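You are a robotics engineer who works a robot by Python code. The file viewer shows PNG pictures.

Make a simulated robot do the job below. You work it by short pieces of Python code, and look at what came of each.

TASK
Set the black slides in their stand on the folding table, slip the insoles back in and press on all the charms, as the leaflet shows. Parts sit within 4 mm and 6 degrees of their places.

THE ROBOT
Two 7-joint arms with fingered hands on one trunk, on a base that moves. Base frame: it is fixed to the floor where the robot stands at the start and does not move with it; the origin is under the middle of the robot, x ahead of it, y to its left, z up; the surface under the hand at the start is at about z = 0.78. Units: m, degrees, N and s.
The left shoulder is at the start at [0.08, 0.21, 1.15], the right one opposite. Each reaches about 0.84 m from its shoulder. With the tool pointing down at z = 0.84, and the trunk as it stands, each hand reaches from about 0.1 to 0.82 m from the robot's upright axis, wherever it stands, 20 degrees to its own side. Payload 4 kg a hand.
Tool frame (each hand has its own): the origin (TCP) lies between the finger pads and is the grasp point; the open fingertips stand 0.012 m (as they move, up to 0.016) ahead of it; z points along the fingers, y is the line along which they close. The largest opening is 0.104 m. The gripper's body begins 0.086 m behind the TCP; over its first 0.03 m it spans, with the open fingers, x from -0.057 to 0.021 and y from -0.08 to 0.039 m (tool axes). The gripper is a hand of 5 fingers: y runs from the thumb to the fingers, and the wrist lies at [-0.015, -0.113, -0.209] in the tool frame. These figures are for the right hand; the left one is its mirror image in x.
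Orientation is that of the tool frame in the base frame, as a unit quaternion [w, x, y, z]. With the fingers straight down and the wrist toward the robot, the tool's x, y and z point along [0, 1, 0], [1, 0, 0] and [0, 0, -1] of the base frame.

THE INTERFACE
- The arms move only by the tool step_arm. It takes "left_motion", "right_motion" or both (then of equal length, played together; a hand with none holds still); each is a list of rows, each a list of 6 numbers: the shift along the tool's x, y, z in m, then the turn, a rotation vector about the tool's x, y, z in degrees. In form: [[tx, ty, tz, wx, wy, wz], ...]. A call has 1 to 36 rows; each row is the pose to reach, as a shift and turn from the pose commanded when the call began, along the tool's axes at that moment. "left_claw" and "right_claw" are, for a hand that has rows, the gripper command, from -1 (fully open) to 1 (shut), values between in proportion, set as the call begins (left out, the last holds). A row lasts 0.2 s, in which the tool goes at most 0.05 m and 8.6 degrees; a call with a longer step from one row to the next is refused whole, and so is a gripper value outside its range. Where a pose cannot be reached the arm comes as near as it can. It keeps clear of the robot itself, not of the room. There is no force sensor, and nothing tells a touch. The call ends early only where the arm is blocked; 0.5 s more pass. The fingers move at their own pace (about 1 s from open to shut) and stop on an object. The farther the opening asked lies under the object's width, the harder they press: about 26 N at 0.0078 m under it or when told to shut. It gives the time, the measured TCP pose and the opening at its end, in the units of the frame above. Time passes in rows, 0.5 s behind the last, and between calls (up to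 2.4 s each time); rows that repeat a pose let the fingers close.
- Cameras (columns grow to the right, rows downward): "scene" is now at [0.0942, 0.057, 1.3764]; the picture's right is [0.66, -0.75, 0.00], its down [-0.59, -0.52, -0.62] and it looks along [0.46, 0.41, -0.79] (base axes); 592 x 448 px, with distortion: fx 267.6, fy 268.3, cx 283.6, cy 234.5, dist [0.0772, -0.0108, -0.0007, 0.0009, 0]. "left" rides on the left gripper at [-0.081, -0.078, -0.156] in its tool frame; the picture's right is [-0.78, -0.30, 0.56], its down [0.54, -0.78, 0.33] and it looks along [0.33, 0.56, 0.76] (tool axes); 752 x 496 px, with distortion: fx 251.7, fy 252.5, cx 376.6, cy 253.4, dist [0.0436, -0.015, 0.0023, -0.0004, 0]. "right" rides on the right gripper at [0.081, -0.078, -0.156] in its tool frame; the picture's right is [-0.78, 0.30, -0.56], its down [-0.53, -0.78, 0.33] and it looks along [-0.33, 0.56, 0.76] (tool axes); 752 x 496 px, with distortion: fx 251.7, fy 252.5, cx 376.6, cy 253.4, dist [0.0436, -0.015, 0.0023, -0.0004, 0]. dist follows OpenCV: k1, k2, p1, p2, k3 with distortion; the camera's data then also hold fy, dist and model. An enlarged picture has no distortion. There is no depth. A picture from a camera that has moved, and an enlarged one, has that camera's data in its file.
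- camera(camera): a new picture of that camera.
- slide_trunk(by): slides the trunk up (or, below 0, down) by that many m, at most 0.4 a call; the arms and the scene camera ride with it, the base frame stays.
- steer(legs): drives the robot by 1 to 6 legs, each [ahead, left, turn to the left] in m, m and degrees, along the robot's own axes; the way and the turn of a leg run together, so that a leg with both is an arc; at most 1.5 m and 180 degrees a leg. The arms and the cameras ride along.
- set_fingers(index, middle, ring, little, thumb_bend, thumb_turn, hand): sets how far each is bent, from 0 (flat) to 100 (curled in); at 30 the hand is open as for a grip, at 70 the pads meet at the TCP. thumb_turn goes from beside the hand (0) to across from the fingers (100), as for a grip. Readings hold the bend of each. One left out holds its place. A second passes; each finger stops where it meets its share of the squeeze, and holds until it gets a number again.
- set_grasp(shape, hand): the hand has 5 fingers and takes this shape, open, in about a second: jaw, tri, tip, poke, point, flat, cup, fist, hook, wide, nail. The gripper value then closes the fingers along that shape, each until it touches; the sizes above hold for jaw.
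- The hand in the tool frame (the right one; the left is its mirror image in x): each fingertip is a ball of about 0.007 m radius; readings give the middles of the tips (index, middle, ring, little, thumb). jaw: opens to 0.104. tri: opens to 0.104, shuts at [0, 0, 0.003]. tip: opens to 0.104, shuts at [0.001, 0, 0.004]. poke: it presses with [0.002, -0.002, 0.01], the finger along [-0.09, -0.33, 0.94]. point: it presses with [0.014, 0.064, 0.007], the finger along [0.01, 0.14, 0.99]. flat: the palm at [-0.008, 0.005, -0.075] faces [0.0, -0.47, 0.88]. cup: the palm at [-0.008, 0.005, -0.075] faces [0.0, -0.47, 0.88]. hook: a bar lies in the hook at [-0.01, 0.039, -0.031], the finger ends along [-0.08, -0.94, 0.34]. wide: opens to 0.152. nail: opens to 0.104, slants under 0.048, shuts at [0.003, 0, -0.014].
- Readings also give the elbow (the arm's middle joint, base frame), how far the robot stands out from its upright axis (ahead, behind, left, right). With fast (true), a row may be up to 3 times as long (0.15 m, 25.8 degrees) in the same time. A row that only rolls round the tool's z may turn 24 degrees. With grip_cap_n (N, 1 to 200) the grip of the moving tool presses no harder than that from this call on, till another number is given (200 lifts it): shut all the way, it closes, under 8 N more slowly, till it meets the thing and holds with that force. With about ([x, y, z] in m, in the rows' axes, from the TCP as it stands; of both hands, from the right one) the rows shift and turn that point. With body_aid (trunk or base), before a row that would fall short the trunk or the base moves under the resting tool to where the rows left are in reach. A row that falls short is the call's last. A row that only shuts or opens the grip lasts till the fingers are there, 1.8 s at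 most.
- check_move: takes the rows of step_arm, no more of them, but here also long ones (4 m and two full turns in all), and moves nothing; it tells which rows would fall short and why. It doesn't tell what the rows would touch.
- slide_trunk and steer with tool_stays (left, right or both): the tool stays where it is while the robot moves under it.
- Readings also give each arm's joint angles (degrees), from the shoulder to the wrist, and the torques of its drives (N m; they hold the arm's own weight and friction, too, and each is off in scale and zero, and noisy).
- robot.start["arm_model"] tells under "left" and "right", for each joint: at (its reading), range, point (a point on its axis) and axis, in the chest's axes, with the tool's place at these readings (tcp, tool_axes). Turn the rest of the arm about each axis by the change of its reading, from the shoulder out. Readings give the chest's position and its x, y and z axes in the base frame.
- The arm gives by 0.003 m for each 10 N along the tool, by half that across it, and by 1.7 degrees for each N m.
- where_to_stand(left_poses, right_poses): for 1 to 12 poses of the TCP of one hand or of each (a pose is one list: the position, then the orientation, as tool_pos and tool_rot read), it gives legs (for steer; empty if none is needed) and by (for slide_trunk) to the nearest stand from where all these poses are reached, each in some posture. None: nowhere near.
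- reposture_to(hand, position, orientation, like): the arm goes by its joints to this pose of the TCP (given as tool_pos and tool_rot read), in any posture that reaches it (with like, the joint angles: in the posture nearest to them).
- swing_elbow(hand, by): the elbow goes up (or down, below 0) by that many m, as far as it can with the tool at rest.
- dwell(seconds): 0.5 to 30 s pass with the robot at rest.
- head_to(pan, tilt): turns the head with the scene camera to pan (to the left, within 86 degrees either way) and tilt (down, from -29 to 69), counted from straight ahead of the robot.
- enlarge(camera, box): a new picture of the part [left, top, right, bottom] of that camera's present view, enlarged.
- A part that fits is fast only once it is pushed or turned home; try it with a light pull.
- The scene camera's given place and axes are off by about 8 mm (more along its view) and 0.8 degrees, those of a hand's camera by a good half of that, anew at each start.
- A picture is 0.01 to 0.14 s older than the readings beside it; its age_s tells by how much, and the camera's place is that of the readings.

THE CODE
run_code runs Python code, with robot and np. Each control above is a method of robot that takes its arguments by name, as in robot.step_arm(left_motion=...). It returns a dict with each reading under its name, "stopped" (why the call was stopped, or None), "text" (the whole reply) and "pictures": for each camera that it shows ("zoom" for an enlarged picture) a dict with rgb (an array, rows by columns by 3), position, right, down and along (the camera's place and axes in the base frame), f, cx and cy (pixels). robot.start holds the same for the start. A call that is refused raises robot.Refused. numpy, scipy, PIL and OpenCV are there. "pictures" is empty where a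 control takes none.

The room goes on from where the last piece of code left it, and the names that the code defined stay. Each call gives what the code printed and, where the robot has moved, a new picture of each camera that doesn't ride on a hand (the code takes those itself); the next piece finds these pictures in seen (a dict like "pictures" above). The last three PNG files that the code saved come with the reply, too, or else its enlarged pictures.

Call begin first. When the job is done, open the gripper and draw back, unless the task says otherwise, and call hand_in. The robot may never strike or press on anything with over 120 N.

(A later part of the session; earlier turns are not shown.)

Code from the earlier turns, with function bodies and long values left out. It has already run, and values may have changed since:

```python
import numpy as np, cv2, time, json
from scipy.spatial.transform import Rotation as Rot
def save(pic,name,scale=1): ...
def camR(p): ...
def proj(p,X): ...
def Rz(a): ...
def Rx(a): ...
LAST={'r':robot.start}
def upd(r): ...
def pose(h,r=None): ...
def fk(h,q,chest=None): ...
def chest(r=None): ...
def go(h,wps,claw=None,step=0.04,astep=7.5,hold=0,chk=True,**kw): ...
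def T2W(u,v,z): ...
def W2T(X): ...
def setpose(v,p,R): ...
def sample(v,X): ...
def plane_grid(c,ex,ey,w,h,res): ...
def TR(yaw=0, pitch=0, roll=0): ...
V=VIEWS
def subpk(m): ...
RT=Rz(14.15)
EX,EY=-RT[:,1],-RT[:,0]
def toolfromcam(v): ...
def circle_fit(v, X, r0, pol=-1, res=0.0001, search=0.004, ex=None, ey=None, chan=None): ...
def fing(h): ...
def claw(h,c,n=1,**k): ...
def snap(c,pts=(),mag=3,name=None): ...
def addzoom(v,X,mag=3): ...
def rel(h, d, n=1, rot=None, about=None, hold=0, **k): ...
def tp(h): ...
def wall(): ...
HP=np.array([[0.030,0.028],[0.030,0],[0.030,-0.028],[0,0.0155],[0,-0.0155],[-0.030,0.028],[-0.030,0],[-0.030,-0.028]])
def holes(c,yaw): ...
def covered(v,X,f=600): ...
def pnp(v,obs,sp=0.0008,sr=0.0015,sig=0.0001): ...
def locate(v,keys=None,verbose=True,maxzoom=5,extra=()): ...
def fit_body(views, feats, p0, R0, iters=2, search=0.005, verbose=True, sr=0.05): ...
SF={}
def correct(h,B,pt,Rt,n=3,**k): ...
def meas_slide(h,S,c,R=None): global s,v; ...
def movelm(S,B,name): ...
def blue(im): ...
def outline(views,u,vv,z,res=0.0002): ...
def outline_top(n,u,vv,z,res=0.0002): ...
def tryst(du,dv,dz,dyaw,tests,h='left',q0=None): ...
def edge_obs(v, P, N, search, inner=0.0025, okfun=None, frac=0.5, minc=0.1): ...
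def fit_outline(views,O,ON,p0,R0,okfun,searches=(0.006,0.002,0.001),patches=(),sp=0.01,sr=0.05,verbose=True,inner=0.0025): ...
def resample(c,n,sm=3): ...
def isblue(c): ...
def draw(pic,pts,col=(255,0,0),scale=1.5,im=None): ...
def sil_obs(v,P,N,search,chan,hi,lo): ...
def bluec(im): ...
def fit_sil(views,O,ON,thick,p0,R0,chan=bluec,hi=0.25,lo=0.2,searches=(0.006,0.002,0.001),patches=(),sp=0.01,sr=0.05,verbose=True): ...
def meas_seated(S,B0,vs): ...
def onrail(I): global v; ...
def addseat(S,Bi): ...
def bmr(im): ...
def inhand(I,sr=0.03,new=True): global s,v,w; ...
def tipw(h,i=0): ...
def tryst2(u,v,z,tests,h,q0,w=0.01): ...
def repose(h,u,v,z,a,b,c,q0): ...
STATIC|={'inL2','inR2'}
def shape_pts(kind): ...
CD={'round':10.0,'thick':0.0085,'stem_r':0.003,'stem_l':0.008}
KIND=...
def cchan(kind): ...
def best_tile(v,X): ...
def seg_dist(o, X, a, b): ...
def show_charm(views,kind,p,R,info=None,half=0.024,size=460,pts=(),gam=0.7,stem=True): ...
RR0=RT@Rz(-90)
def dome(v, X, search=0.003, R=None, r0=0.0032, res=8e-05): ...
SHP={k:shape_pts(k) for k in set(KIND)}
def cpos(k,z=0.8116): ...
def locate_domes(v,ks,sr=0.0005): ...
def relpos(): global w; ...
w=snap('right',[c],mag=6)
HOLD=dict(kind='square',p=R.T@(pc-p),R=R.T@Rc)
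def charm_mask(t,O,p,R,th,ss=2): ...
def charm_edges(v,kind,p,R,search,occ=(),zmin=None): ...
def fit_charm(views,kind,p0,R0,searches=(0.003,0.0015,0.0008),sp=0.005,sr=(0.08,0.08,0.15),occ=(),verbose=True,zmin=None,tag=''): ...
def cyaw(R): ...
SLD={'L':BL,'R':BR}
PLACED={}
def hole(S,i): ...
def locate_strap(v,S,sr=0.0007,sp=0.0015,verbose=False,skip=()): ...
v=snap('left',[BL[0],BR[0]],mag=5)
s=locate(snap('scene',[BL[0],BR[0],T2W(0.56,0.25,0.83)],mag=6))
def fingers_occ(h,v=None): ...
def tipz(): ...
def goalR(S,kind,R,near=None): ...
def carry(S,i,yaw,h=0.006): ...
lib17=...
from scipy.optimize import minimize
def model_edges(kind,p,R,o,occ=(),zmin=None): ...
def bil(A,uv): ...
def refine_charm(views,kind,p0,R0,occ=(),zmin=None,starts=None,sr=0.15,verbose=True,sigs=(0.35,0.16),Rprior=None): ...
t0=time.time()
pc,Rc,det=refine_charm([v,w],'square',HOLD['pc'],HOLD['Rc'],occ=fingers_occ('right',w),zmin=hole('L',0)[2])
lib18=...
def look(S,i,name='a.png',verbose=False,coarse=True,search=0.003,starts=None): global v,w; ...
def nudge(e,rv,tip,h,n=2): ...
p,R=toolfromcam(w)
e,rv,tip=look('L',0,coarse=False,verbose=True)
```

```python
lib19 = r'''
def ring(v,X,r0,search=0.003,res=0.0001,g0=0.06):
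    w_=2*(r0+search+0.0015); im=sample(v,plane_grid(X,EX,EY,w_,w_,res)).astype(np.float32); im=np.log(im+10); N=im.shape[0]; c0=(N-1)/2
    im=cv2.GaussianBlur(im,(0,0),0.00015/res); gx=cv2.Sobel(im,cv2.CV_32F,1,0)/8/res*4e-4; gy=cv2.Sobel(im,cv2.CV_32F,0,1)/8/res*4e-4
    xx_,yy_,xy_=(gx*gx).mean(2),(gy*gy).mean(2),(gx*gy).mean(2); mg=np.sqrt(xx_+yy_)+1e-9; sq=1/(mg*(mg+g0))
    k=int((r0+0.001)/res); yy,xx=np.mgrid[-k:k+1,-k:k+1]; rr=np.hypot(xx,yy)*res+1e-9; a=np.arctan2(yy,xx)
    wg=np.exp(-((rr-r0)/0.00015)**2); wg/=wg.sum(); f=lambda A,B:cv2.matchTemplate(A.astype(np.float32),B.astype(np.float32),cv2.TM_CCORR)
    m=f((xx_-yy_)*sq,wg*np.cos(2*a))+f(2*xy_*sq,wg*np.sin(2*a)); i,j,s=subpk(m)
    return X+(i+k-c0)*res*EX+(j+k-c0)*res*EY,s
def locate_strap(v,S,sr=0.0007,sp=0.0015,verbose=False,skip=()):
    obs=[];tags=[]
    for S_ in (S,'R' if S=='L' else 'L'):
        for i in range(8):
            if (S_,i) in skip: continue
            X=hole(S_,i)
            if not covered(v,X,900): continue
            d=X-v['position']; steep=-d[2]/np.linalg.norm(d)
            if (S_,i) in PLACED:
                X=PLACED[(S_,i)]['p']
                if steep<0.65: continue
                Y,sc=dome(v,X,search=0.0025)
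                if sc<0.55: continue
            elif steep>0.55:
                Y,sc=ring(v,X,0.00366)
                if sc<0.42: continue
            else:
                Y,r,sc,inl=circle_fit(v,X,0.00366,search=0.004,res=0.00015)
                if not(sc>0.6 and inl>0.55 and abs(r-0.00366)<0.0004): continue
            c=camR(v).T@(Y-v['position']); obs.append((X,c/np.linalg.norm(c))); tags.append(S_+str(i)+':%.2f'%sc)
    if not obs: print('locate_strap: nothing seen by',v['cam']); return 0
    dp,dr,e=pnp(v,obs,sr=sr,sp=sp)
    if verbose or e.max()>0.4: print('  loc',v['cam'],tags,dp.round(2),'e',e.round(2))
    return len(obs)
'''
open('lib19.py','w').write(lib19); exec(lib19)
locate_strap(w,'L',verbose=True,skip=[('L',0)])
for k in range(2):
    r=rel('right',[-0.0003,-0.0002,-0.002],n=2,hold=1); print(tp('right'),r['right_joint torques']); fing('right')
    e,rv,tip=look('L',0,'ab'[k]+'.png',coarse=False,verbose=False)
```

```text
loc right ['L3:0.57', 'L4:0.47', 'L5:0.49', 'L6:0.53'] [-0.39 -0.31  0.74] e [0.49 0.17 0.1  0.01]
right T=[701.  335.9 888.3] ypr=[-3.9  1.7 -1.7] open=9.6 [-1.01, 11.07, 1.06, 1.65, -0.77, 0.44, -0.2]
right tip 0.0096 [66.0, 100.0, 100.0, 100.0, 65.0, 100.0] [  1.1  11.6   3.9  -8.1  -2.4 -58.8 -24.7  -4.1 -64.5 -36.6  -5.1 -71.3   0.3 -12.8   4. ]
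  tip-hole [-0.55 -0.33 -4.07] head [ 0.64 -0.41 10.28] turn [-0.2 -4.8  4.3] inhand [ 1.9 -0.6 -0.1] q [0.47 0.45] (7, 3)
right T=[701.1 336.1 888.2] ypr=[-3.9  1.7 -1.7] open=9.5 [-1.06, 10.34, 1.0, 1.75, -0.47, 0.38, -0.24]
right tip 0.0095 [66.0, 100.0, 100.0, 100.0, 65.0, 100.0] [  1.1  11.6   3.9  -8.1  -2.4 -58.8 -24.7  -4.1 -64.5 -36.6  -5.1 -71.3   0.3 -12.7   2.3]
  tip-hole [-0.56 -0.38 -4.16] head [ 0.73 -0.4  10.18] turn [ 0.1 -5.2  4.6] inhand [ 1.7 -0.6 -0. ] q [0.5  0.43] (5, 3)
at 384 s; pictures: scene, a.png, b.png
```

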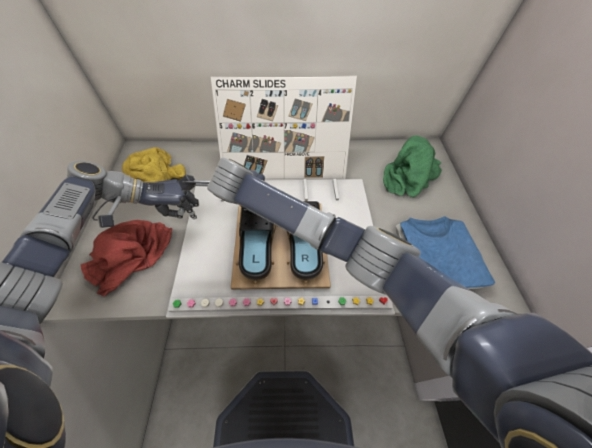

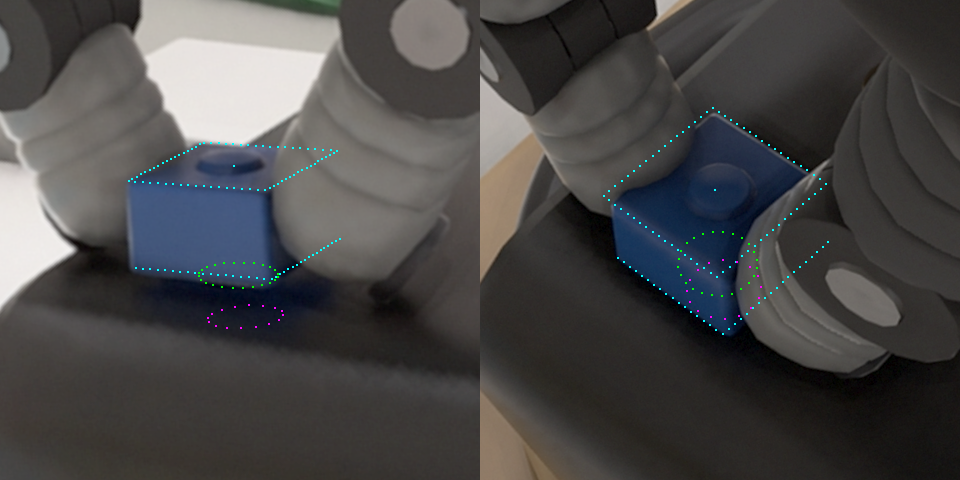

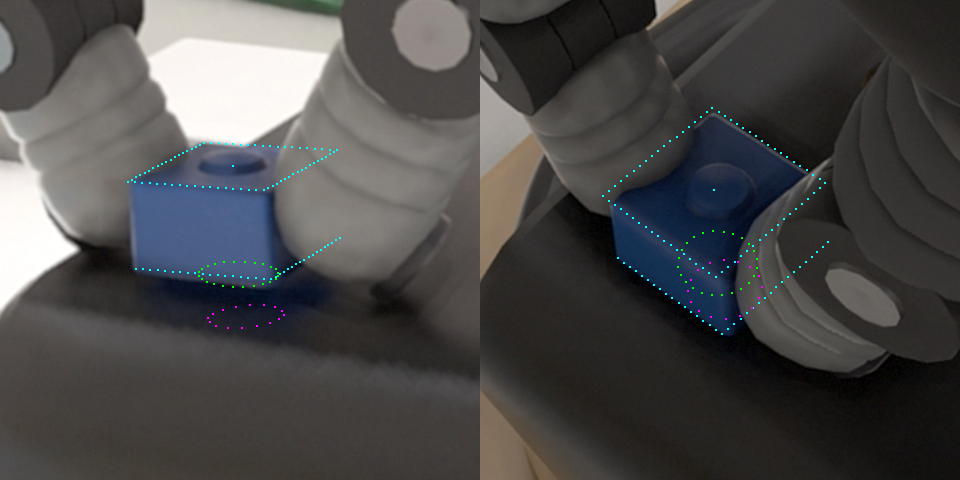

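```python
lib20 = r'''
def refine_charm(views,kind,p0,R0,occ=(),zmin=None,starts=None,sr=0.15,verbose=True,sigs=(0.35,0.16),Rprior=None):
    prep=[]; Rprior=R0 if Rprior is None else Rprior
    for v in views:
        t=best_tile(v,p0); Rc=camR(v); ppm=t['f']/((p0-v['position'])@Rc[:,2])/1000; im=(t['rgb'].astype(np.float32)/255)**0.55
        lum=im.mean(2,keepdims=True); im=np.concatenate([lum,1.2*(im-lum)],2); G=[]
        for sg in sigs:
            b=cv2.GaussianBlur(im,(0,0),max(sg*ppm,0.9)); k=max(sg*ppm,0.9)*2.5
            G.append(np.concatenate([cv2.Sobel(b,cv2.CV_32F,1,0)/8*k,cv2.Sobel(b,cv2.CV_32F,0,1)/8*k],2))
        prep.append((t,Rc,np.array(v['position']),G))
    en=np.cross(p0-prep[0][2],p0-prep[1][2]); en/=np.linalg.norm(en); sh=[en*0.5,-en*0.5]+[en*0]*3
    def score(p,R,m,E,lv,det=False):
        tot=0; out=[]
        for (t,Rc,o,G),(Pb,Tb,Wt,Tag),s_ in zip(prep,E,sh):
            c=(Pb@R.T+p+s_*m-o)@Rc; tc=Tb@R.T@Rc; uv=c[:,:2]/c[:,2:]; tg=tc[:,:2]-uv*tc[:,2:]; tg/=np.linalg.norm(tg,axis=1)[:,None]+1e-9
            g=bil(G[lv],uv*t['f']+[t['cx'],t['cy']]); gn=np.linalg.norm(g[:,:4]*tg[:,1:]-g[:,4:]*tg[:,:1],axis=1); gt=np.linalg.norm(g[:,:4]*tg[:,:1]+g[:,4:]*tg[:,1:],axis=1)
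            x=np.maximum(gn-0.7*gt,0); sc=x/(x+0.05); tot+=(Wt*sc).sum(); out.append(float((Wt*sc).sum()/(Wt.sum()+1e-9)))
        return out if det else tot
    piv=np.array([0,0,-0.004]); S=np.array([1e-3]*3+[0.1,0.1,0.1 if kind!='round' else 0])
    def ap(p,R,x): x=x[:6]*S; R2=R@Rot.from_rotvec(x[3:]).as_matrix(); return p+R@(x[:3]+piv)-R2@piv,R2
    def pen(R,m): return 0.5*np.sum((Rot.from_matrix(Rprior.T@R).as_rotvec()/sr)**2)+0.5*(m/0.0007)**2
    res=[]
    for st in (starts if starts is not None else [(0,0,0),(0.7,0,0.6),(-0.7,0,-0.6),(0,0.7,-0.6),(0,-0.7,0.6)]):
        p,R=ap(p0,R0,np.array([0,0,0,st[0],st[1],0.])); m=st[2]*1e-3 if len(st)>2 else 0.
        for lv in range(len(sigs)):
            E=[model_edges(kind,p,R,x[2],occ,zmin) for x in prep]
            def f(x): pp,RR=ap(p,R,x); mm=m+x[6]*1e-3; return -score(pp,RR,mm,E,lv)+pen(RR,mm)
            s=minimize(f,np.zeros(7),method='L-BFGS-B',options=dict(eps=0.02,maxiter=40),bounds=[(-1.5,1.5)]*7); p,R=ap(p,R,s.x); m+=s.x[6]*1e-3
        res.append((p,R,m))
    E=[model_edges(kind,p0,R0,x[2],occ,zmin) for x in prep]
    sc=[score(p,R,m,E,len(sigs)-1)-pen(R,m) for p,R,m in res]; p,R,m=res[int(np.argmax(sc))]; det=score(p,R,m,E,len(sigs)-1,True)
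    for v,s_ in zip(views,sh): setpose(v,v['position']-s_*m,camR(v))
    if verbose: print('  refined T=',(W2T(p)*1000).round(2),'yaw %.1f'%cyaw(R),'tilt(u,v)',np.degrees(W2T(R[:,2])[:2]).round(1),'mism %.2f'%(m*1000),'scores',np.round(sc,1),np.round(det,2))
    return p,R,det+[m*1000]
def seated(S,i,kind,p0=None,R0=None,name='a.png',verbose=False,coarse=True):
    global v,w
    X=hole(S,i); p0=X+[0,0,CD['thick']+0.001] if p0 is None else p0
    v=snap('left',[X*0.6+0.4*SLD[S][0]],mag=6); w=snap('right',[p0],mag=6); addzoom(w,SLD[S][0],4)
    if not covered(v,p0,1200): addzoom(v,p0,6)
    nv=locate_strap(v,S,verbose=verbose,skip=[(S,i)]); nw=locate_strap(w,S,verbose=verbose,skip=[(S,i)])
    occ=fingers_occ('right',w); pc,Rc=p0,R0
    if coarse: pc,Rc,info=fit_charm([v,w],kind,pc,Rc,occ=occ,zmin=X[2]+0.001,verbose=verbose,searches=(0.002,0.0012),sp=0.001,sr=(0.02,0.02,0.1))
    pc,Rc,det=refine_charm([v,w],kind,pc,Rc,occ=occ,zmin=X[2]+0.001,verbose=verbose,Rprior=R0)
    rv=W2T(Rot.from_matrix(goalR(S,kind,Rc)@Rc.T).as_rotvec(degrees=True))
    print('  %s%d %s head'%(S,i,kind),(W2T(pc-X)*1000).round(2),'turn',rv.round(1),'q',np.round(det,2),(nv,nw))
    im=show_charm([v,w],kind,pc,Rc,None,half=0.022,size=480,stem=False); HOLD['im']=im
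    if name: save(im,name)
    return pc,Rc,rv
'''
open('lib20.py','w').write(lib20); exec(lib20)
refine_charm([v,w],'square',HOLD['pc'],HOLD['Rc'],occ=fingers_occ('right',w),zmin=0.877)
rel('right',[0,0,0.002],n=1)
claw('right',0.6,n=3); print(tp('right')); fing('right')
rel('right',[0,0,0.03],n=5,hold=1); print(tp('right'))
pc,Rc,rv=seated('L',0,'square',R0=RR0,verbose=True)
```

```text
refined T= [700.03 336.81 886.33] yaw -93.0 tilt(u,v) [ 3.8 -0.3] mism 0.62 scores [83.6 84.2 84.  83.7 83.9] [0.51 0.45]
right T=[701.4 336.1 888.3] ypr=[-3.8  1.6 -1.8] open=20.8
right tip 0.0208 [61.0, 100.0, 100.0, 100.0, 60.0, 100.0] [  0.2  17.5   4.3  -8.1  -2.4 -58.8 -24.7  -4.1 -64.5 -36.6  -5.1 -71.3   0.3 -18.9   1.7]
right T=[700.  335.8 918.3] ypr=[-3.8  1.8 -1.8] open=20.0
  loc left ['L1:0.88', 'L2:0.97', 'L3:0.99', 'L4:0.98', 'L5:0.99', 'L6:0.99'] [-1.87  1.5   0.06] e [0.21 0.12 0.09 0.04 0.04 0.06]
  loc right ['L3:0.49', 'L4:0.68', 'L5:0.56', 'L6:0.55', 'L7:0.75', 'R0:0.72'] [-0.16 -0.75 -0.07] e [0.37 0.11 0.19 0.07 0.3  0.06]
 square T= [699.81 337.13 884.89] yaw -93.7 tilt(u,v) [0.3 1.4] n [60, 84] stem 0 med 0.07 inl 0.92
  refined T= [699.58 337.38 885.32] yaw -92.7 tilt(u,v) [ 0.5 -0.1] mism 0.25 scores [120.4 120.3 120.3 122.8 120.3] [0.52 0.51]
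  L0 square head [0.07 0.12 9.11] turn [-0.1 -0.5  2.7] q [0.52 0.51 0.25] (6, 6)
at 388 s; pictures: scene, a.png
```

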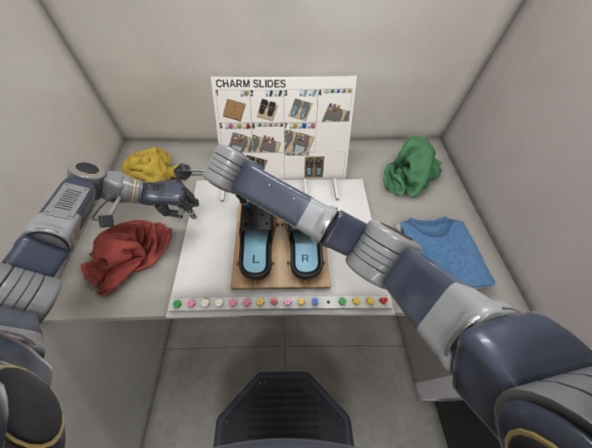

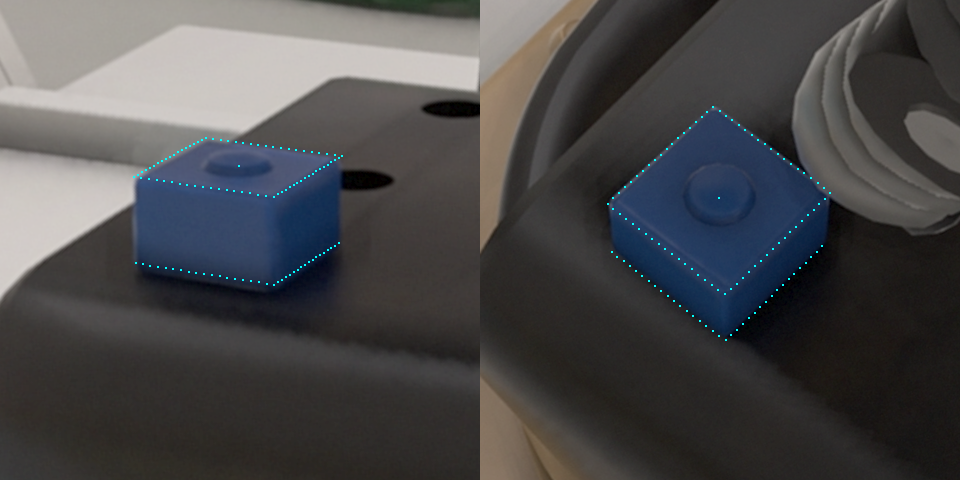

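```python
lib21 = r'''
def jac(h,r=None):
    r=r or LAST['r']; q=np.array(r[h+'_joint angles']); ch=chest(r); p0=fk(h,q,ch)[0]
    return np.array([(fk(h,q+np.eye(7)[i]*0.01,ch)[0]-p0)/np.radians(0.01) for i in range(7)])
def force(h,t0):
    J=jac(h); d=np.array(LAST['r'][h+'_joint torques'])-t0; wt=1/np.array([0.4,0.6,0.4,0.3,0.1,0.1,0.08])
    F=np.linalg.lstsq(np.vstack([J*wt[:,None],np.diag([0.15,0.15,0])]),np.r_[d*wt,0,0,0],rcond=None)[0]; return -W2T(F)
'''
open('lib21.py','w').write(lib21); exec(lib21)
before=(v,w,pc,Rc)
upd(robot.set_grasp(shape='poke',hand='right')); upd(robot.dwell(seconds=0.5)); fing('right')
p,R=pose('right'); tipo=np.array(LAST['r']['right_fingertips'][0])
P=pc+[0,0,0.0013+0.007]-R@tipo
rel('right',W2T(P+[0,0,0.004]-p),n=4,hold=1); print(W2T(tipw('right')-pc)*1000)
e=W2T(tipw('right')-pc); rel('right',[-e[0],-e[1],-0.001],n=1,hold=1); print(W2T(tipw('right')-pc)*1000)
t0=np.array(LAST['r']['right_joint torques']); ims=[]
for k in range(6):
    rel('right',[0,0,-0.003],n=2); F=force('right',t0); print(k,tp('right'),(W2T(tipw('right')-pc)*1000).round(1),'F',F.round(1))
    v=snap('left',[hole('L',0)*0.6+0.4*SLD['L'][0]],mag=6); locate_strap(v,'L',skip=[('L',0)]); ims.append(show_charm([v],'square',pc,Rc,None,half=0.016,size=400,stem=False))
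    if F[2]>26: break
while len(ims)<6: ims.append(ims[0]*0)
save(np.vstack([np.hstack(ims[:3]),np.hstack(ims[3:])]),'a.png')
rel('right',[0,0,0.045],n=5,hold=1)
pc2,Rc2,rv=seated('L',0,'square',p0=pc,R0=Rc,name='b.png')
```

```text
right poke 0.0003 [70.0, 93.0, 95.0, 96.0, 100.0, 95.0] [  2.1   4.2   3.7  -8.6  -3.  -47.4 -25.3  -6.2 -54.6 -37.1  -9.  -60.6   9.5   0.8 -39.3]
[-5.0681 -0.5122 13.3325]
[ 1.3467 -1.2022  9.8321]
0 right T=[701.  337.2 897. ] ypr=[-3.7  1.7 -1.7] open=0.3 [1.8 1.5 8.6] F [-0.4 -0.2  0.4]
1 right T=[699.3 336.6 895.5] ypr=[-3.9  1.9 -1.7] open=0.3 [0.1 0.9 7.1] F [ 0.5 -0.4  2.4]
2 right T=[699.1 336.4 895.8] ypr=[-3.9  2.1 -1.4] open=0.3 [-0.2  1.9  7.1] F [ 1.9 -0.1  7.5]
3 right T=[699.8 336.8 895.6] ypr=[-3.9  2.3 -1.5] open=0.3 [0.7 1.3 7.5] F [ 2.3 -1.6 11.8]
4 right T=[701.4 336.3 895.5] ypr=[-3.9  2.3 -1.5] open=0.3 [0.5 2.8 7.7] F [ 0.8 -1.  14.8]
5 right T=[701.7 336.5 895. ] ypr=[-3.7  2.6 -1.3] open=0.3 [0.8 2.9 7.2] F [-0.5 -2.  19. ]
  L0 square head [-0.22  0.18  8.9 ] turn [ 1.6 -0.   2.6] q [0.54 0.54 0.24] (6, 6)
at 398 s; pictures: scene, a.png, b.png
```

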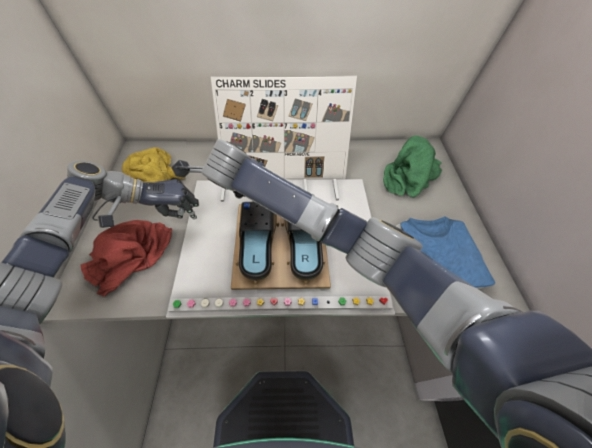

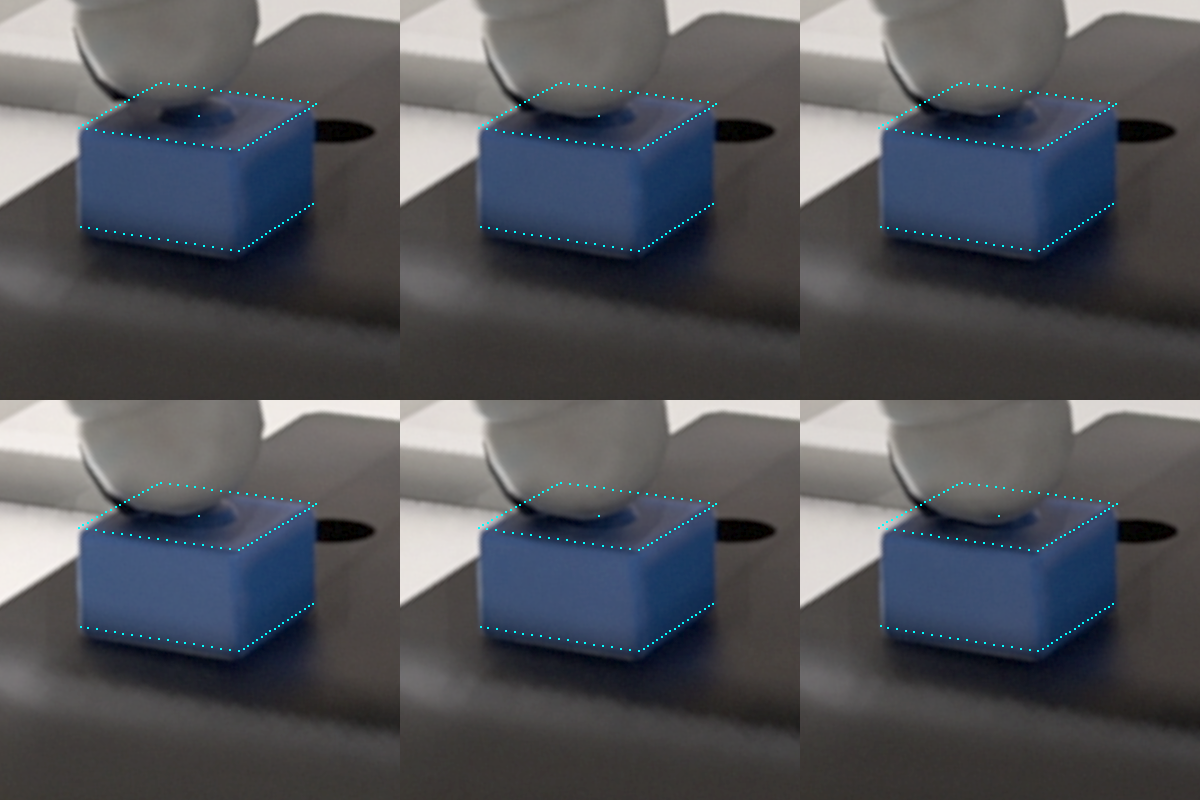

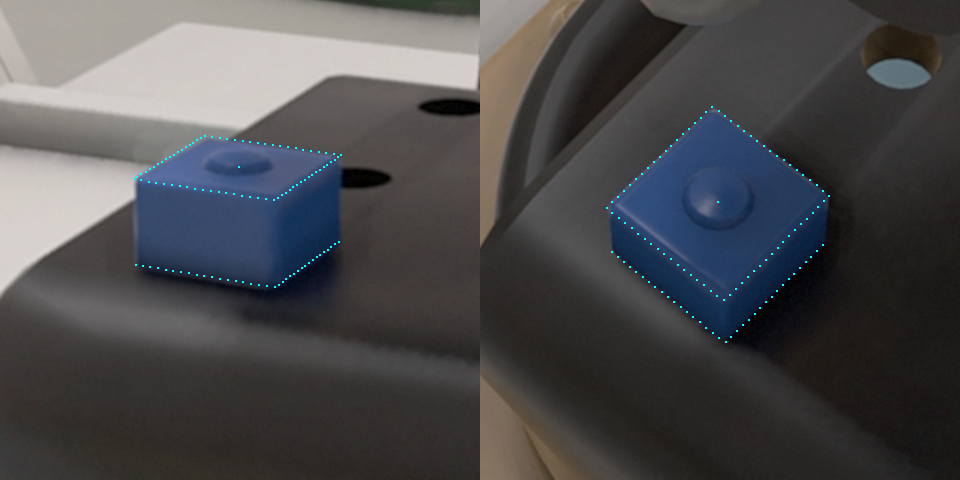

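```python
pc,Rc=pc2,Rc2
upd(robot.set_grasp(shape='tip',hand='right')); claw('right',0.58,n=2); fing('right')
P=pc+[0,0,0.004]; go('right',[(P+[0,0,0.012],TR(-2.6),0.01)],hold=1); p,R=pose('right'); rel('right',W2T(P+[0,0,0.008]-p),n=2,hold=1)
w=snap('right',[pc],mag=6); addzoom(w,SLD['L'][0],4); locate_strap(w,'L',skip=[('L',0)]); p,R=toolfromcam(w); print(W2T(p-pc)*1000)
rel('right',W2T(P-p),n=3,hold=1); print(tp('right'))
def sideim(half=0.03):
    v=snap('left',[hole('L',0)*0.6+0.4*SLD['L'][0]],mag=6); setpose(v,V0p,V0R); return show_charm([v],'square',pc,Rc,None,half=half,size=500,stem=False,pts=[hole('L',i) for i in range(8)])
v=snap('left',[hole('L',0)*0.6+0.4*SLD['L'][0]],mag=6); locate_strap(v,'L',skip=[('L',0)]); V0p,V0R=v['position'],camR(v)
ims=[sideim()]
claw('right',1,n=3,grip_cap_n=3); fing('right'); ims.append(sideim())
rel('right',[0,0,0.002],n=2,hold=1); print(tp('right')); ims.append(sideim())
rel('right',[0,0,0.002],n=2,hold=1); print(tp('right')); ims.append(sideim())
save(np.vstack([np.hstack(ims[:2]),np.hstack(ims[2:])]),'a.png')
```

```text
right tip 0.0233 [62.0, 93.0, 95.0, 96.0, 61.0, 100.0] [  1.1  16.6   4.3  -9.2  -4.3 -46.4 -25.3  -6.2 -54.6 -36.7  -8.5 -60.8   0.3 -19.4   2.7]
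  loc right ['L1:0.61', 'L3:0.42', 'L5:0.55', 'L6:0.54', 'L7:0.76'] [-0.26 -0.43  0.16] e [0.33 0.51 0.16 0.03 0.34]
[-0.5108 -0.5262 11.4261]
right T=[697.6 337.7 890.8] ypr=[-2.9  0.   0.3] open=22.6
right tip 0.0072 [64.0, 96.0, 98.0, 99.0, 66.0, 100.0] [  1.5  12.    4.9  -9.4  -2.8 -52.2 -25.2  -7.6 -60.2 -35.8  -7.  -65.6   0.3 -13.1   3.5]
right T=[698.3 337.9 892.9] ypr=[-3.   0.   0.3] open=6.8
right T=[700.1 337.1 894.7] ypr=[-2.7  0.2  0.5] open=7.0
at 406 s; pictures: scene, a.png
```

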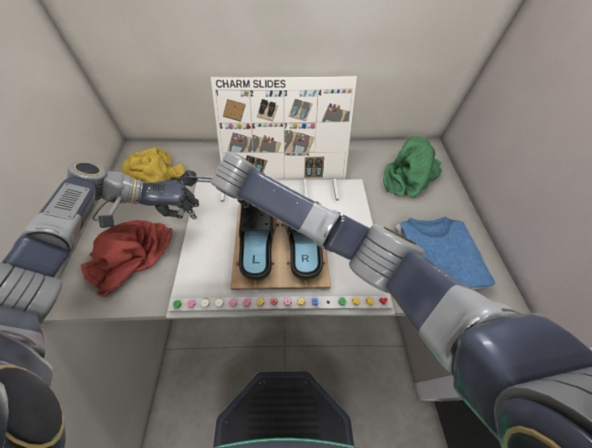

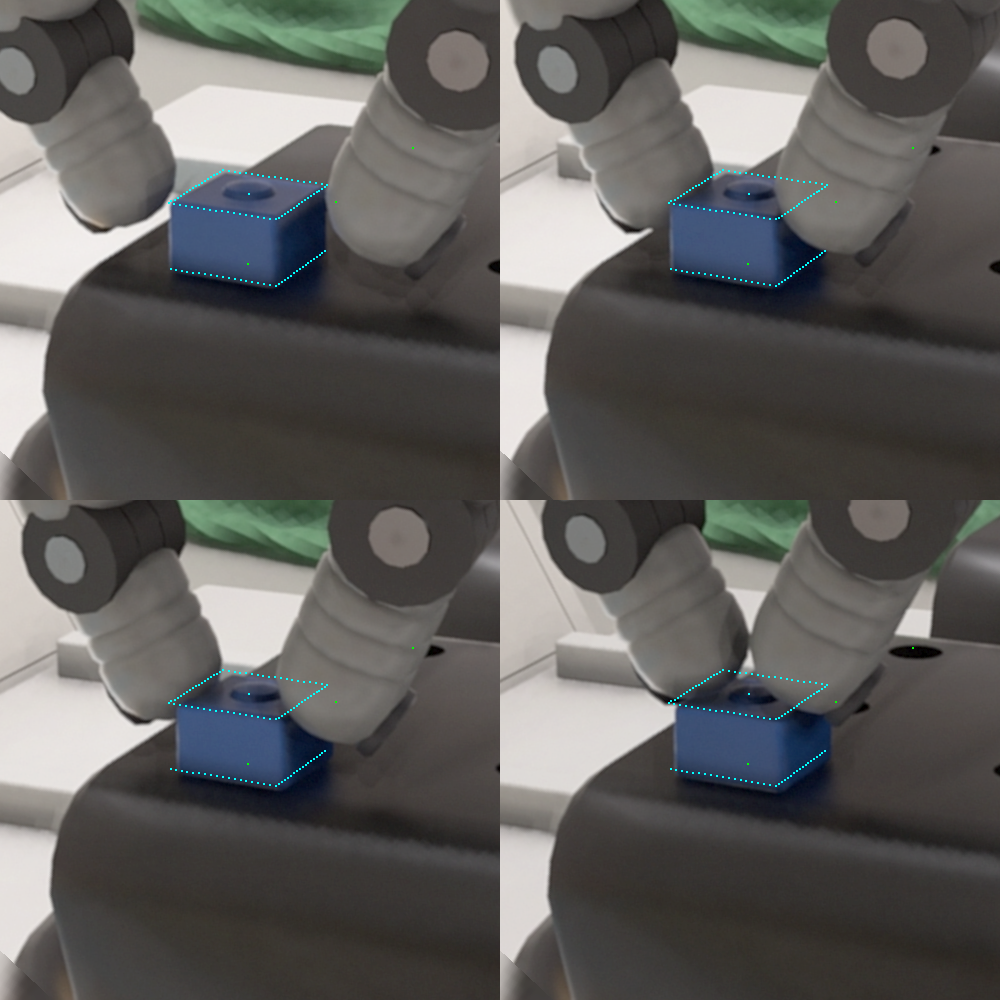

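```python
claw('right',0.58,n=3); fing('right')
w=snap('right',[pc],mag=6); addzoom(w,SLD['L'][0],4); locate_strap(w,'L',skip=[('L',0)]); p,R=toolfromcam(w); print(W2T(p-pc)*1000)
rel('right',W2T(pc+[0,0,0.002]-p),n=3,hold=1); print(tp('right'))
w=snap('right',[pc],mag=6); addzoom(w,SLD['L'][0],4); locate_strap(w,'L',skip=[('L',0)]); p,R=toolfromcam(w); print(W2T(p-pc)*1000)
ims=[sideim()]
claw('right',1,n=3,grip_cap_n=3); fing('right'); ims.append(sideim())
rel('right',[0,0,0.003],n=2,hold=1); print(tp('right')); ims.append(sideim())
rel('right',[0,0,0.002],n=2,hold=1); print(tp('right')); ims.append(sideim())
save(np.vstack([np.hstack(ims[:2]),np.hstack(ims[2:])]),'a.png')
```

```text
right tip 0.0222 [60.0, 93.0, 95.0, 96.0, 61.0, 100.0] [ -0.4  17.8   4.1  -8.7  -3.1 -48.1 -24.9  -6.7 -56.2 -35.3  -7.8 -61.7  -0.2 -18.3   3.6]
  loc right ['L1:0.58', 'L3:0.43', 'L5:0.51', 'L6:0.53', 'L7:0.72'] [ 0.91 -1.04 -0.83] e [0.54 0.41 0.29 0.03 0.57]
[ 0.5252 -0.8714  8.3614]
right T=[699.2 337.9 888.7] ypr=[-2.9  0.   0.2] open=22.2
[0.9563 0.6477 2.8761]
right tip 0.0095 [65.0, 96.0, 98.0, 99.0, 66.0, 100.0] [  1.6  12.1   4.6  -9.   -2.3 -53.  -25.1  -6.3 -60.4 -36.1  -7.2 -65.7   0.4 -13.8   3.7]
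right T=[697.5 338.4 889.6] ypr=[-3.   0.1  0.2] open=9.3
right T=[698.7 337.4 892.7] ypr=[-3.   0.1  0.2] open=9.3
at 411 s; pictures: scene, a.png
```

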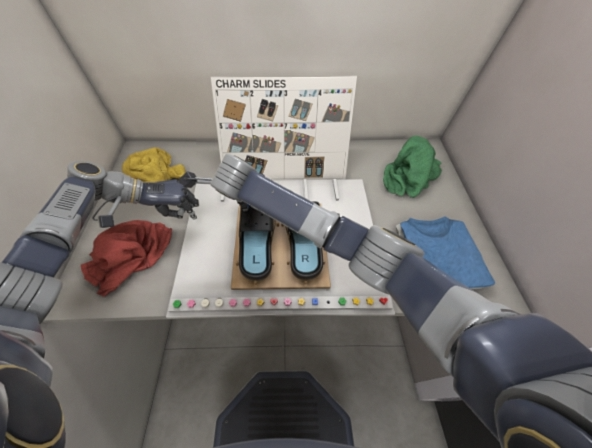

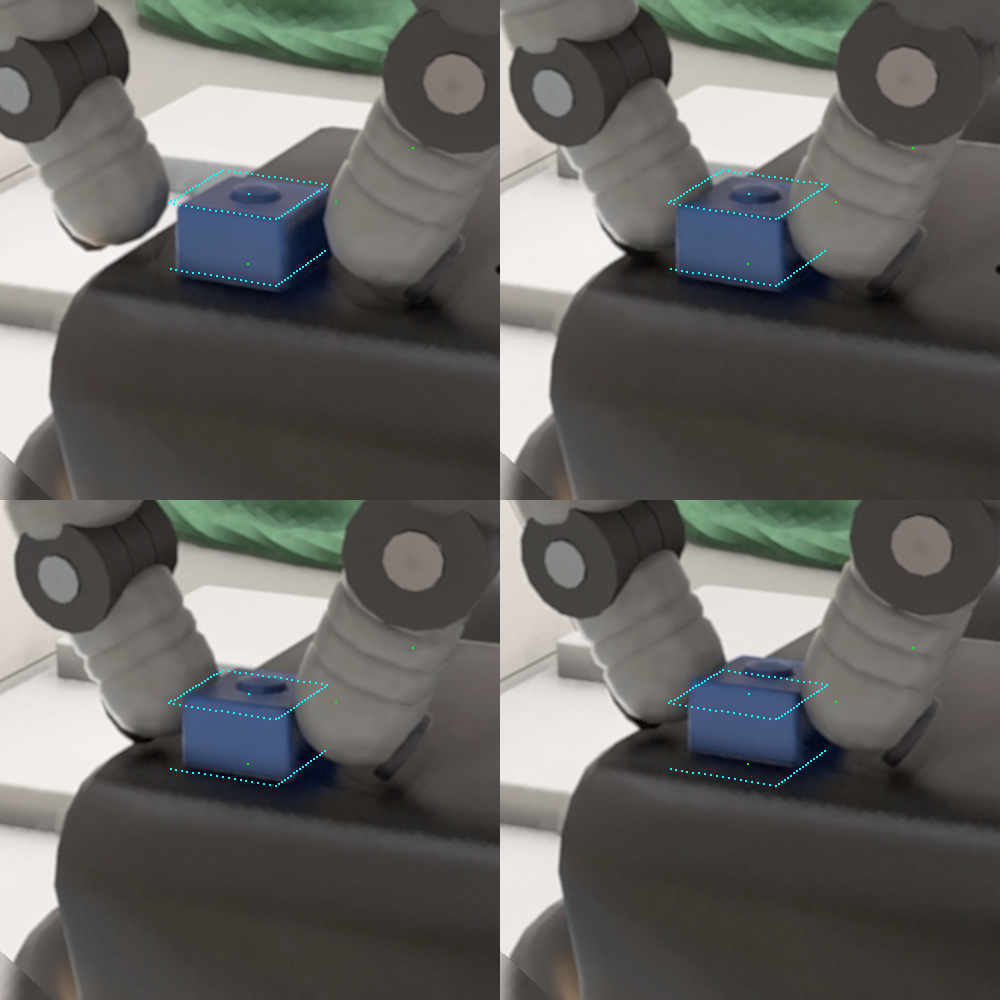

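```python
v=snap('left',[hole('L',0)*0.6+0.4*SLD['L'][0]],mag=6); setpose(v,V0p,V0R)
save(show_charm([v],'square',pc+[0,0,0.003],Rc,None,half=0.014,size=700,stem=False,gam=0.45),'a.png')
Bx=fit_body([v],SF['L'][:8],SLD['L'][0]+[0,0,0.002],RT,sr=0.03)
rel('right',[0.001,0,-0.005],n=3,hold=1); claw('right',0.58,n=3); rel('right',[0,0,0.05],n=5,hold=1)
def remeasure(S):
    global s,v,w
    v=snap('left',[SLD[S][0]],mag=6); locate(v,verbose=False); s=locate(snap('scene',[SLD[S][0]],mag=6),verbose=False); w=snap('right',[SLD[S][0]],mag=4); locate(w,verbose=False)
    B=fit_body([s,v,w],[f for i,f in enumerate(SF[S][:8]) if (S,i) not in PLACED],SLD[S][0],SLD[S][1],sr=0.002); return B
PLACED[('L',0)]=dict(kind='square',p=pc,R=Rc)
B=remeasure('L')
```

```text
fit_body: too few
body T= [668.93 310.89 876.17] ypr [ 0.61 -0.01 -0.03] ['s0', 's2', 's3', 's4', 's5', 's6', 'l0', 'l1', 'l2', 'l3', 'l4', 'l5', 'l6', 'r3', 'r6'] emax 0.38
at 415 s; pictures: scene, a.png
```

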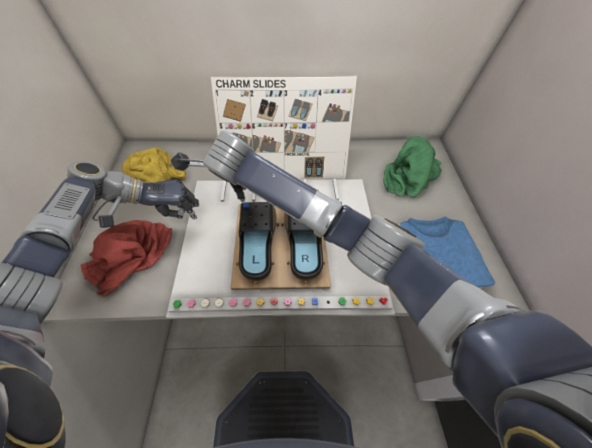

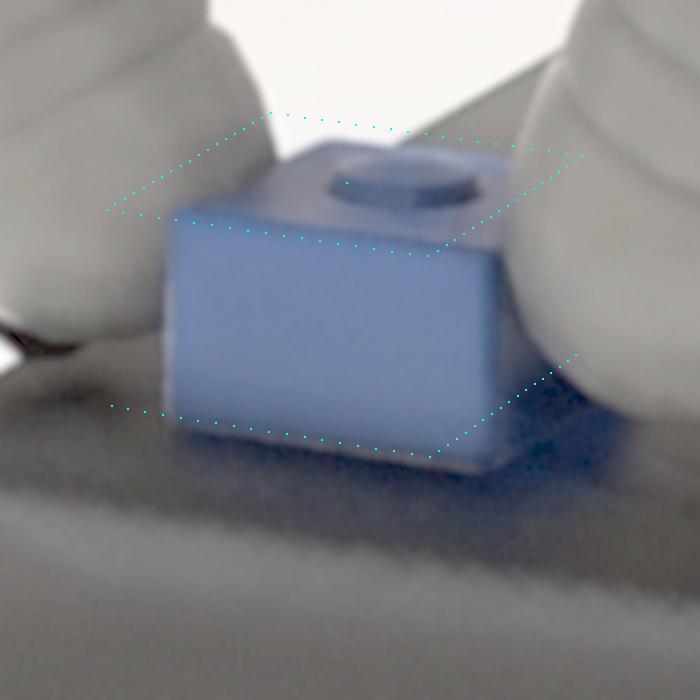

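```python
SLD['L']=(np.r_[B[0][:2],0.8762],RT@Rz(cyaw(B[1]))); STATIC-={'inL2','inR2'}
lib22 = r'''
TAKEN={11}
def sync():
    for (S,i),d in PLACED.items():
        if 'b' not in d: d['b']=np.r_[HP[i],0.0087]; d['yaw']=cyaw(d['R'])-cyaw(SLD[S][1])
        d['p']=SLD[S][0]+SLD[S][1]@d['b']; d['R']=SLD[S][1]@Rz(d['yaw'])
def slide_now(S,verbose=True):
    global s
    s=snap('scene',[SLD[S][0]],mag=6); locate(s,verbose=False,maxzoom=2); A=[];B=[]
    for i in range(8):
        if (S,i) in PLACED: Y,sc=dome(s,PLACED[(S,i)]['p'],search=0.003); ok=sc>0.5; b=PLACED[(S,i)]['b'][:2]
        else: Y,r,sc,inl=circle_fit(s,hole(S,i),0.00366,search=0.004,res=0.00015); ok=sc>0.6 and inl>0.55 and abs(r-0.00366)<0.0004; b=HP[i]
        if ok: A.append(b); B.append(W2T(Y)[:2])
    A=np.array(A);B=np.array(B)
    for it in range(2):
        if len(A)<3: print('slide_now: few',len(A)); return
        a=A-A.mean(0); b=B-B.mean(0); y=np.degrees(np.arctan2((a[:,0]*b[:,1]-a[:,1]*b[:,0]).sum(),(a*b).sum()))
        R=Rz(y)[:2,:2]; t=B.mean(0)-R@A.mean(0); e=np.linalg.norm(A@R.T+t-B,axis=1)
        if e.max()<0.0005 or it: break
        m=e<e.max(); A=A[m];B=B[m]
    SLD[S]=(T2W(t[0],t[1],SLD[S][0][2]),RT@Rz(y)); sync()
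    if verbose: print('slide',S,np.round(t*1000,2),'yaw %.2f n=%d maxerr %.2f'%(y,len(A),e.max()*1000))
ZRACK=[0.803]
def locate_rack(w,k,verbose=False):
    obs=[];tags=[]; H,W=w['rgb'].shape[:2]; occ=fingers_occ('right',w)
    for j in (k-1,k-2,k+1,k-3,k-4):
        if not 0<=j<16: continue
        X=cpos(j) if j not in TAKEN else cpos(j,ZRACK[0]); uv=proj(w,X)
        if not(25<uv[0]<W-25 and 25<uv[1]<H-25): continue
        if not covered(w,X,1000): addzoom(w,X,5)
        if j in TAKEN:
            Y,r,sc,inl=circle_fit(w,X,0.0037,search=0.003,res=0.00015)
            if not(sc>0.6 and inl>0.6): continue
        else:
            Y,sc=dome(w,X,search=0.0025)
            if sc<0.55: continue
        c=camR(w).T@(Y-w['position']); obs.append((X,c/np.linalg.norm(c))); tags.append(j)
    if obs:
        dp,dr,e=pnp(w,obs,sr=0.0006,sp=0.0008)
        if verbose or e.max()>0.3: print('  rack',tags,dp.round(2),e.round(2))
    return len(obs)
GRIP={'square':(0,(0,0),14.2),'hex':(0,(0,0),17.2),'flower':(0,(0,0),17.5),'star':(0,(0,0.0047),14.0),'round':(0,(0,0),19.0),'heart':(-45,(0.0008,0.0016),17.0)}
def clawfor(mm): return 1-mm/52
def pick(k,yaw=None):
    global w
    kind=KIND[k]; y0,off,wd=GRIP[kind]; Rt=TR(y0 if yaw is None else yaw); P=cpos(k)+T2W(off[0],off[1],0)
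    p,R=pose('right')
    if LAST['r']['right_shape']!='tip':
        if p[2]<0.92: rel('right',[0,0,0.925-p[2]],n=3)
        upd(robot.set_grasp(shape='tip',hand='right'))
    p,R=pose('right'); wps=[(np.r_[p[:2],0.925],R,0.03)] if p[2]<0.915 else []
    go('right',wps+[(np.r_[P[:2],0.90],Rt,0.03),(P+[0,0,0.035],Rt,0.015)],claw=clawfor(wd+9),hold=1,grip_cap_n=200)
    print(' over',k,kind,wall(),LAST['r']['right_joint angles'])
    def off_(zt):
        global w
        w=snap('right',[cpos(k)],mag=5); n=locate_rack(w,k); occ=fingers_occ('right',w)
        pc,Rc,info=fit_charm([w],kind,cpos(k),RR0,occ=occ,zmin=0.81,verbose=False,searches=(0.002,0.001),sp=0.001,sr=(0.003,0.003,0.05))
        d=pc-w['position']; pc=pc+d*(cpos(k)[2]-pc[2])/d[2]; sh=W2T(pc-cpos(k))*1000
        p,R=toolfromcam(w); F=np.array(LAST['r']['right_fingertips']); mid=np.r_[np.clip((F[0,:2]+F[4,:2])/2,-0.0015,0.0015)*[0.5,1]+[0.00025,0],0]
        goal=P+[0,0,zt]+(pc-cpos(k))*(0.3 if n>=2 else 0.8); e=W2T(goal-(p+R@mid))
        print('  to go',(e*1000).round(1),'charm off its slot',sh[:2].round(1),'yaw %.1f'%(cyaw(Rc)+90),'n',n,info['n'],'inl %.2f'%info['inl'])
        if np.hypot(*sh[:2])>2.2 or info['inl']<0.5: raise Exception('charm not as expected')
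        return e,Rc
    p,R=pose('right'); rel('right',W2T(P+[0,0,0.018]-p),n=3,hold=1,rot=W2T(Rot.from_matrix(Rt@R.T).as_rotvec(degrees=True)))
    e,Rc=off_(0.008); rel('right',e,n=3,hold=1)
    e,_=off_(0.0020); rel('right',e,n=3,hold=1)
    e,_=off_(0.0020)
    if np.hypot(*e[:2])>0.0011 or abs(e[2])>0.0011: rel('right',e,n=1,hold=1); e,_=off_(0.0020)
    p,R=toolfromcam(w); im0=show_charm([w],kind,cpos(k),Rc,None,half=0.024,size=400,stem=False)
    claw('right',1,n=3,grip_cap_n=8)
    rel('right',[0,0,0.016],n=4); rel('right',[0,0,0.03],n=2,hold=1); fing('right')
    HOLD.clear(); HOLD.update(kind=kind,k=k,p=R.T@(cpos(k)-p),R=R.T@Rc,wd=wd); TAKEN.add(k)
    w=snap('right',[pose('right')[0]],mag=6); p,R=toolfromcam(w)
    pc,Rc,info=fit_charm([w],kind,p+R@HOLD['p'],R@HOLD['R'],occ=fingers_occ('right',w),verbose=False,sp=0.001,sr=(0.02,0.02,0.15))
    print('  held',(R.T@(pc-p)*1000).round(1),'yaw %.1f'%(cyaw(Rc)+90),'inl %.2f'%info['inl'],info['n'])
    HOLD['p']=R.T@(pc-p); HOLD['R']=R.T@Rc
    return np.hstack([im0,show_charm([w],kind,pc,Rc,None,half=0.024,size=400,stem=False)])
'''
open('lib22.py','w').write(lib22); exec(lib22)
CD['thick']=0.0085; CD['stem_l']=0.006
sync()
im=pick(12); save(im,'a.png',1.4)
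slide_now('L')
```

```text
!! right stopped None err mm [4.3 1.7 2. ]
 over 12 hex (0.1, 0.106) [86.6, 42.9, -135.7, 126.8, -4.2, -74.5, 63.1]
  to go [ 2.6  0.6 -9.6] charm off its slot [-0.3  0.3] yaw -0.4 n 4 [81] inl 0.83
  to go [-0.7 -0.1 -5.4] charm off its slot [-0.3  0.3] yaw -0.4 n 4 [72] inl 0.79
  to go [-0.3  0.6  0.4] charm off its slot [-0.4  0.3] yaw -1.1 n 4 [73] inl 0.75
right tip 0.0128 [65.0, 100.0, 100.0, 100.0, 64.0, 100.0] [  1.6  11.8   4.2  -8.   -3.6 -58.3 -24.6  -3.9 -65.7 -37.3  -4.8 -70.9   1.  -14.4   2.9]
  held [-0.2  0.6  4. ] yaw -0.5 inl 0.80 [45]
slide L [668.19 311.  ] yaw 0.85 n=8 maxerr 0.10
at 426 s; pictures: scene, a.png
```

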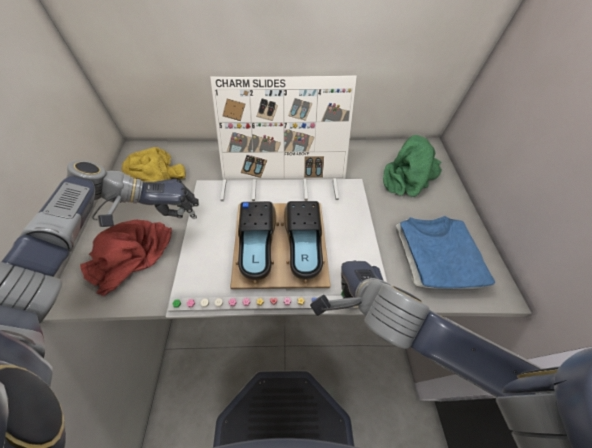

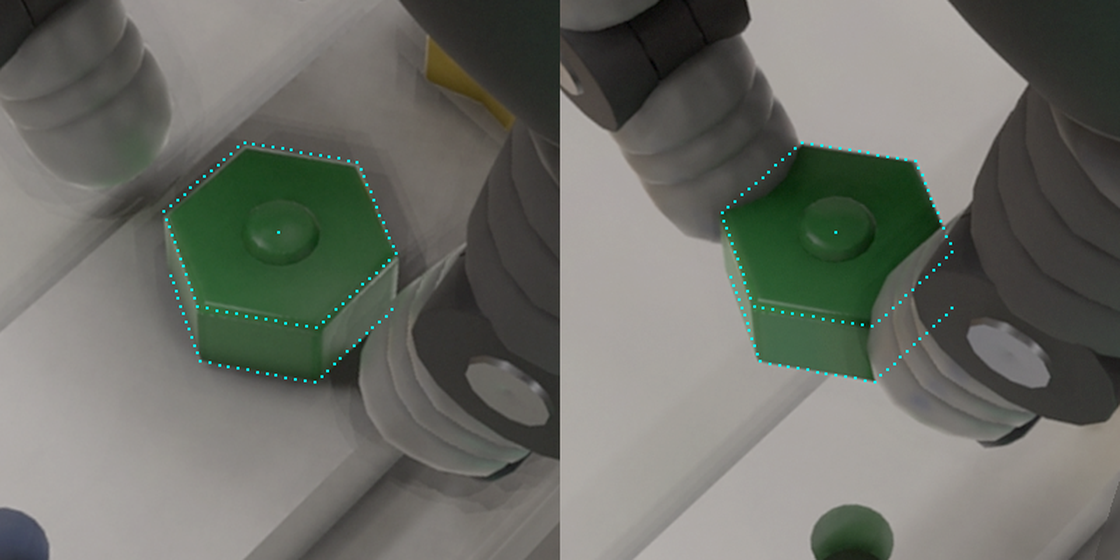

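```python
lib23 = r'''
def align(S,i,yaw):
    ims=[]
    carry(S,i,yaw,h=0.007)
    e,rv,tip=look(S,i,None); ims.append(HOLD['im'])
    nudge(e,rv,tip,2.5,n=3); e,rv,tip=look(S,i,None,coarse=False)
    for it in range(3):
        if np.hypot(*e[:2])<0.65 and np.abs(rv).max()<3 and e[2]<3.6: break
        nudge(e,rv*(np.abs(rv)>2),tip,2.0); e,rv,tip=look(S,i,None,coarse=False)
    ims.append(HOLD['im']); HOLD['last']=(e,rv,tip)
    return np.vstack(ims)
def insert(S,i,depth=3.0):
    e,rv,tip=HOLD['last']; e=e*[0.7,0.7,1]
    t0=np.array(LAST['r']['right_joint torques'])
    nudge(e,rv*[0,0,1]*(abs(rv[2])>1.5),tip,-depth,n=3); F=force('right',t0)
    e,rv,tip=look(S,i,None,coarse=False); print('  F',F.round(1)); HOLD['last']=(e,rv,tip)
    return e,rv
'''
open('lib23.py','w').write(lib23); exec(lib23)
save(align('L',4,30),'a.png')
```

```text
right T=[667.  295.4 902.5] ypr=[31.4  1.5  0.8] open=12.7 (0.099, 0.255) [11.9, 52.6, -69.4, 78.7, 32.4, -63.6, 27.6]
  tip-hole [-1.65 -0.61 10.03] head [-1.49 -0.5  24.53] turn [ 0.5 -0.6 -1.5] inhand [ 0.8 -0.5  1.4] q [0.49 0.5  0.21] (8, 6)
  tip-hole [0.28 1.66 2.88] head [ 0.19  1.71 17.37] turn [ 0.2  0.3 -0. ] inhand [ 1.3 -0.6  1. ] q [ 0.53  0.51 -0.08] (7, 6)
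  tip-hole [-0.57 -0.08  2.28] head [-0.64  0.04 16.78] turn [0.5 0.3 0.6] inhand [ 1.4 -0.6  1. ] q [ 0.52  0.5  -0.11] (8, 7)
at 433 s; pictures: scene, a.png
```

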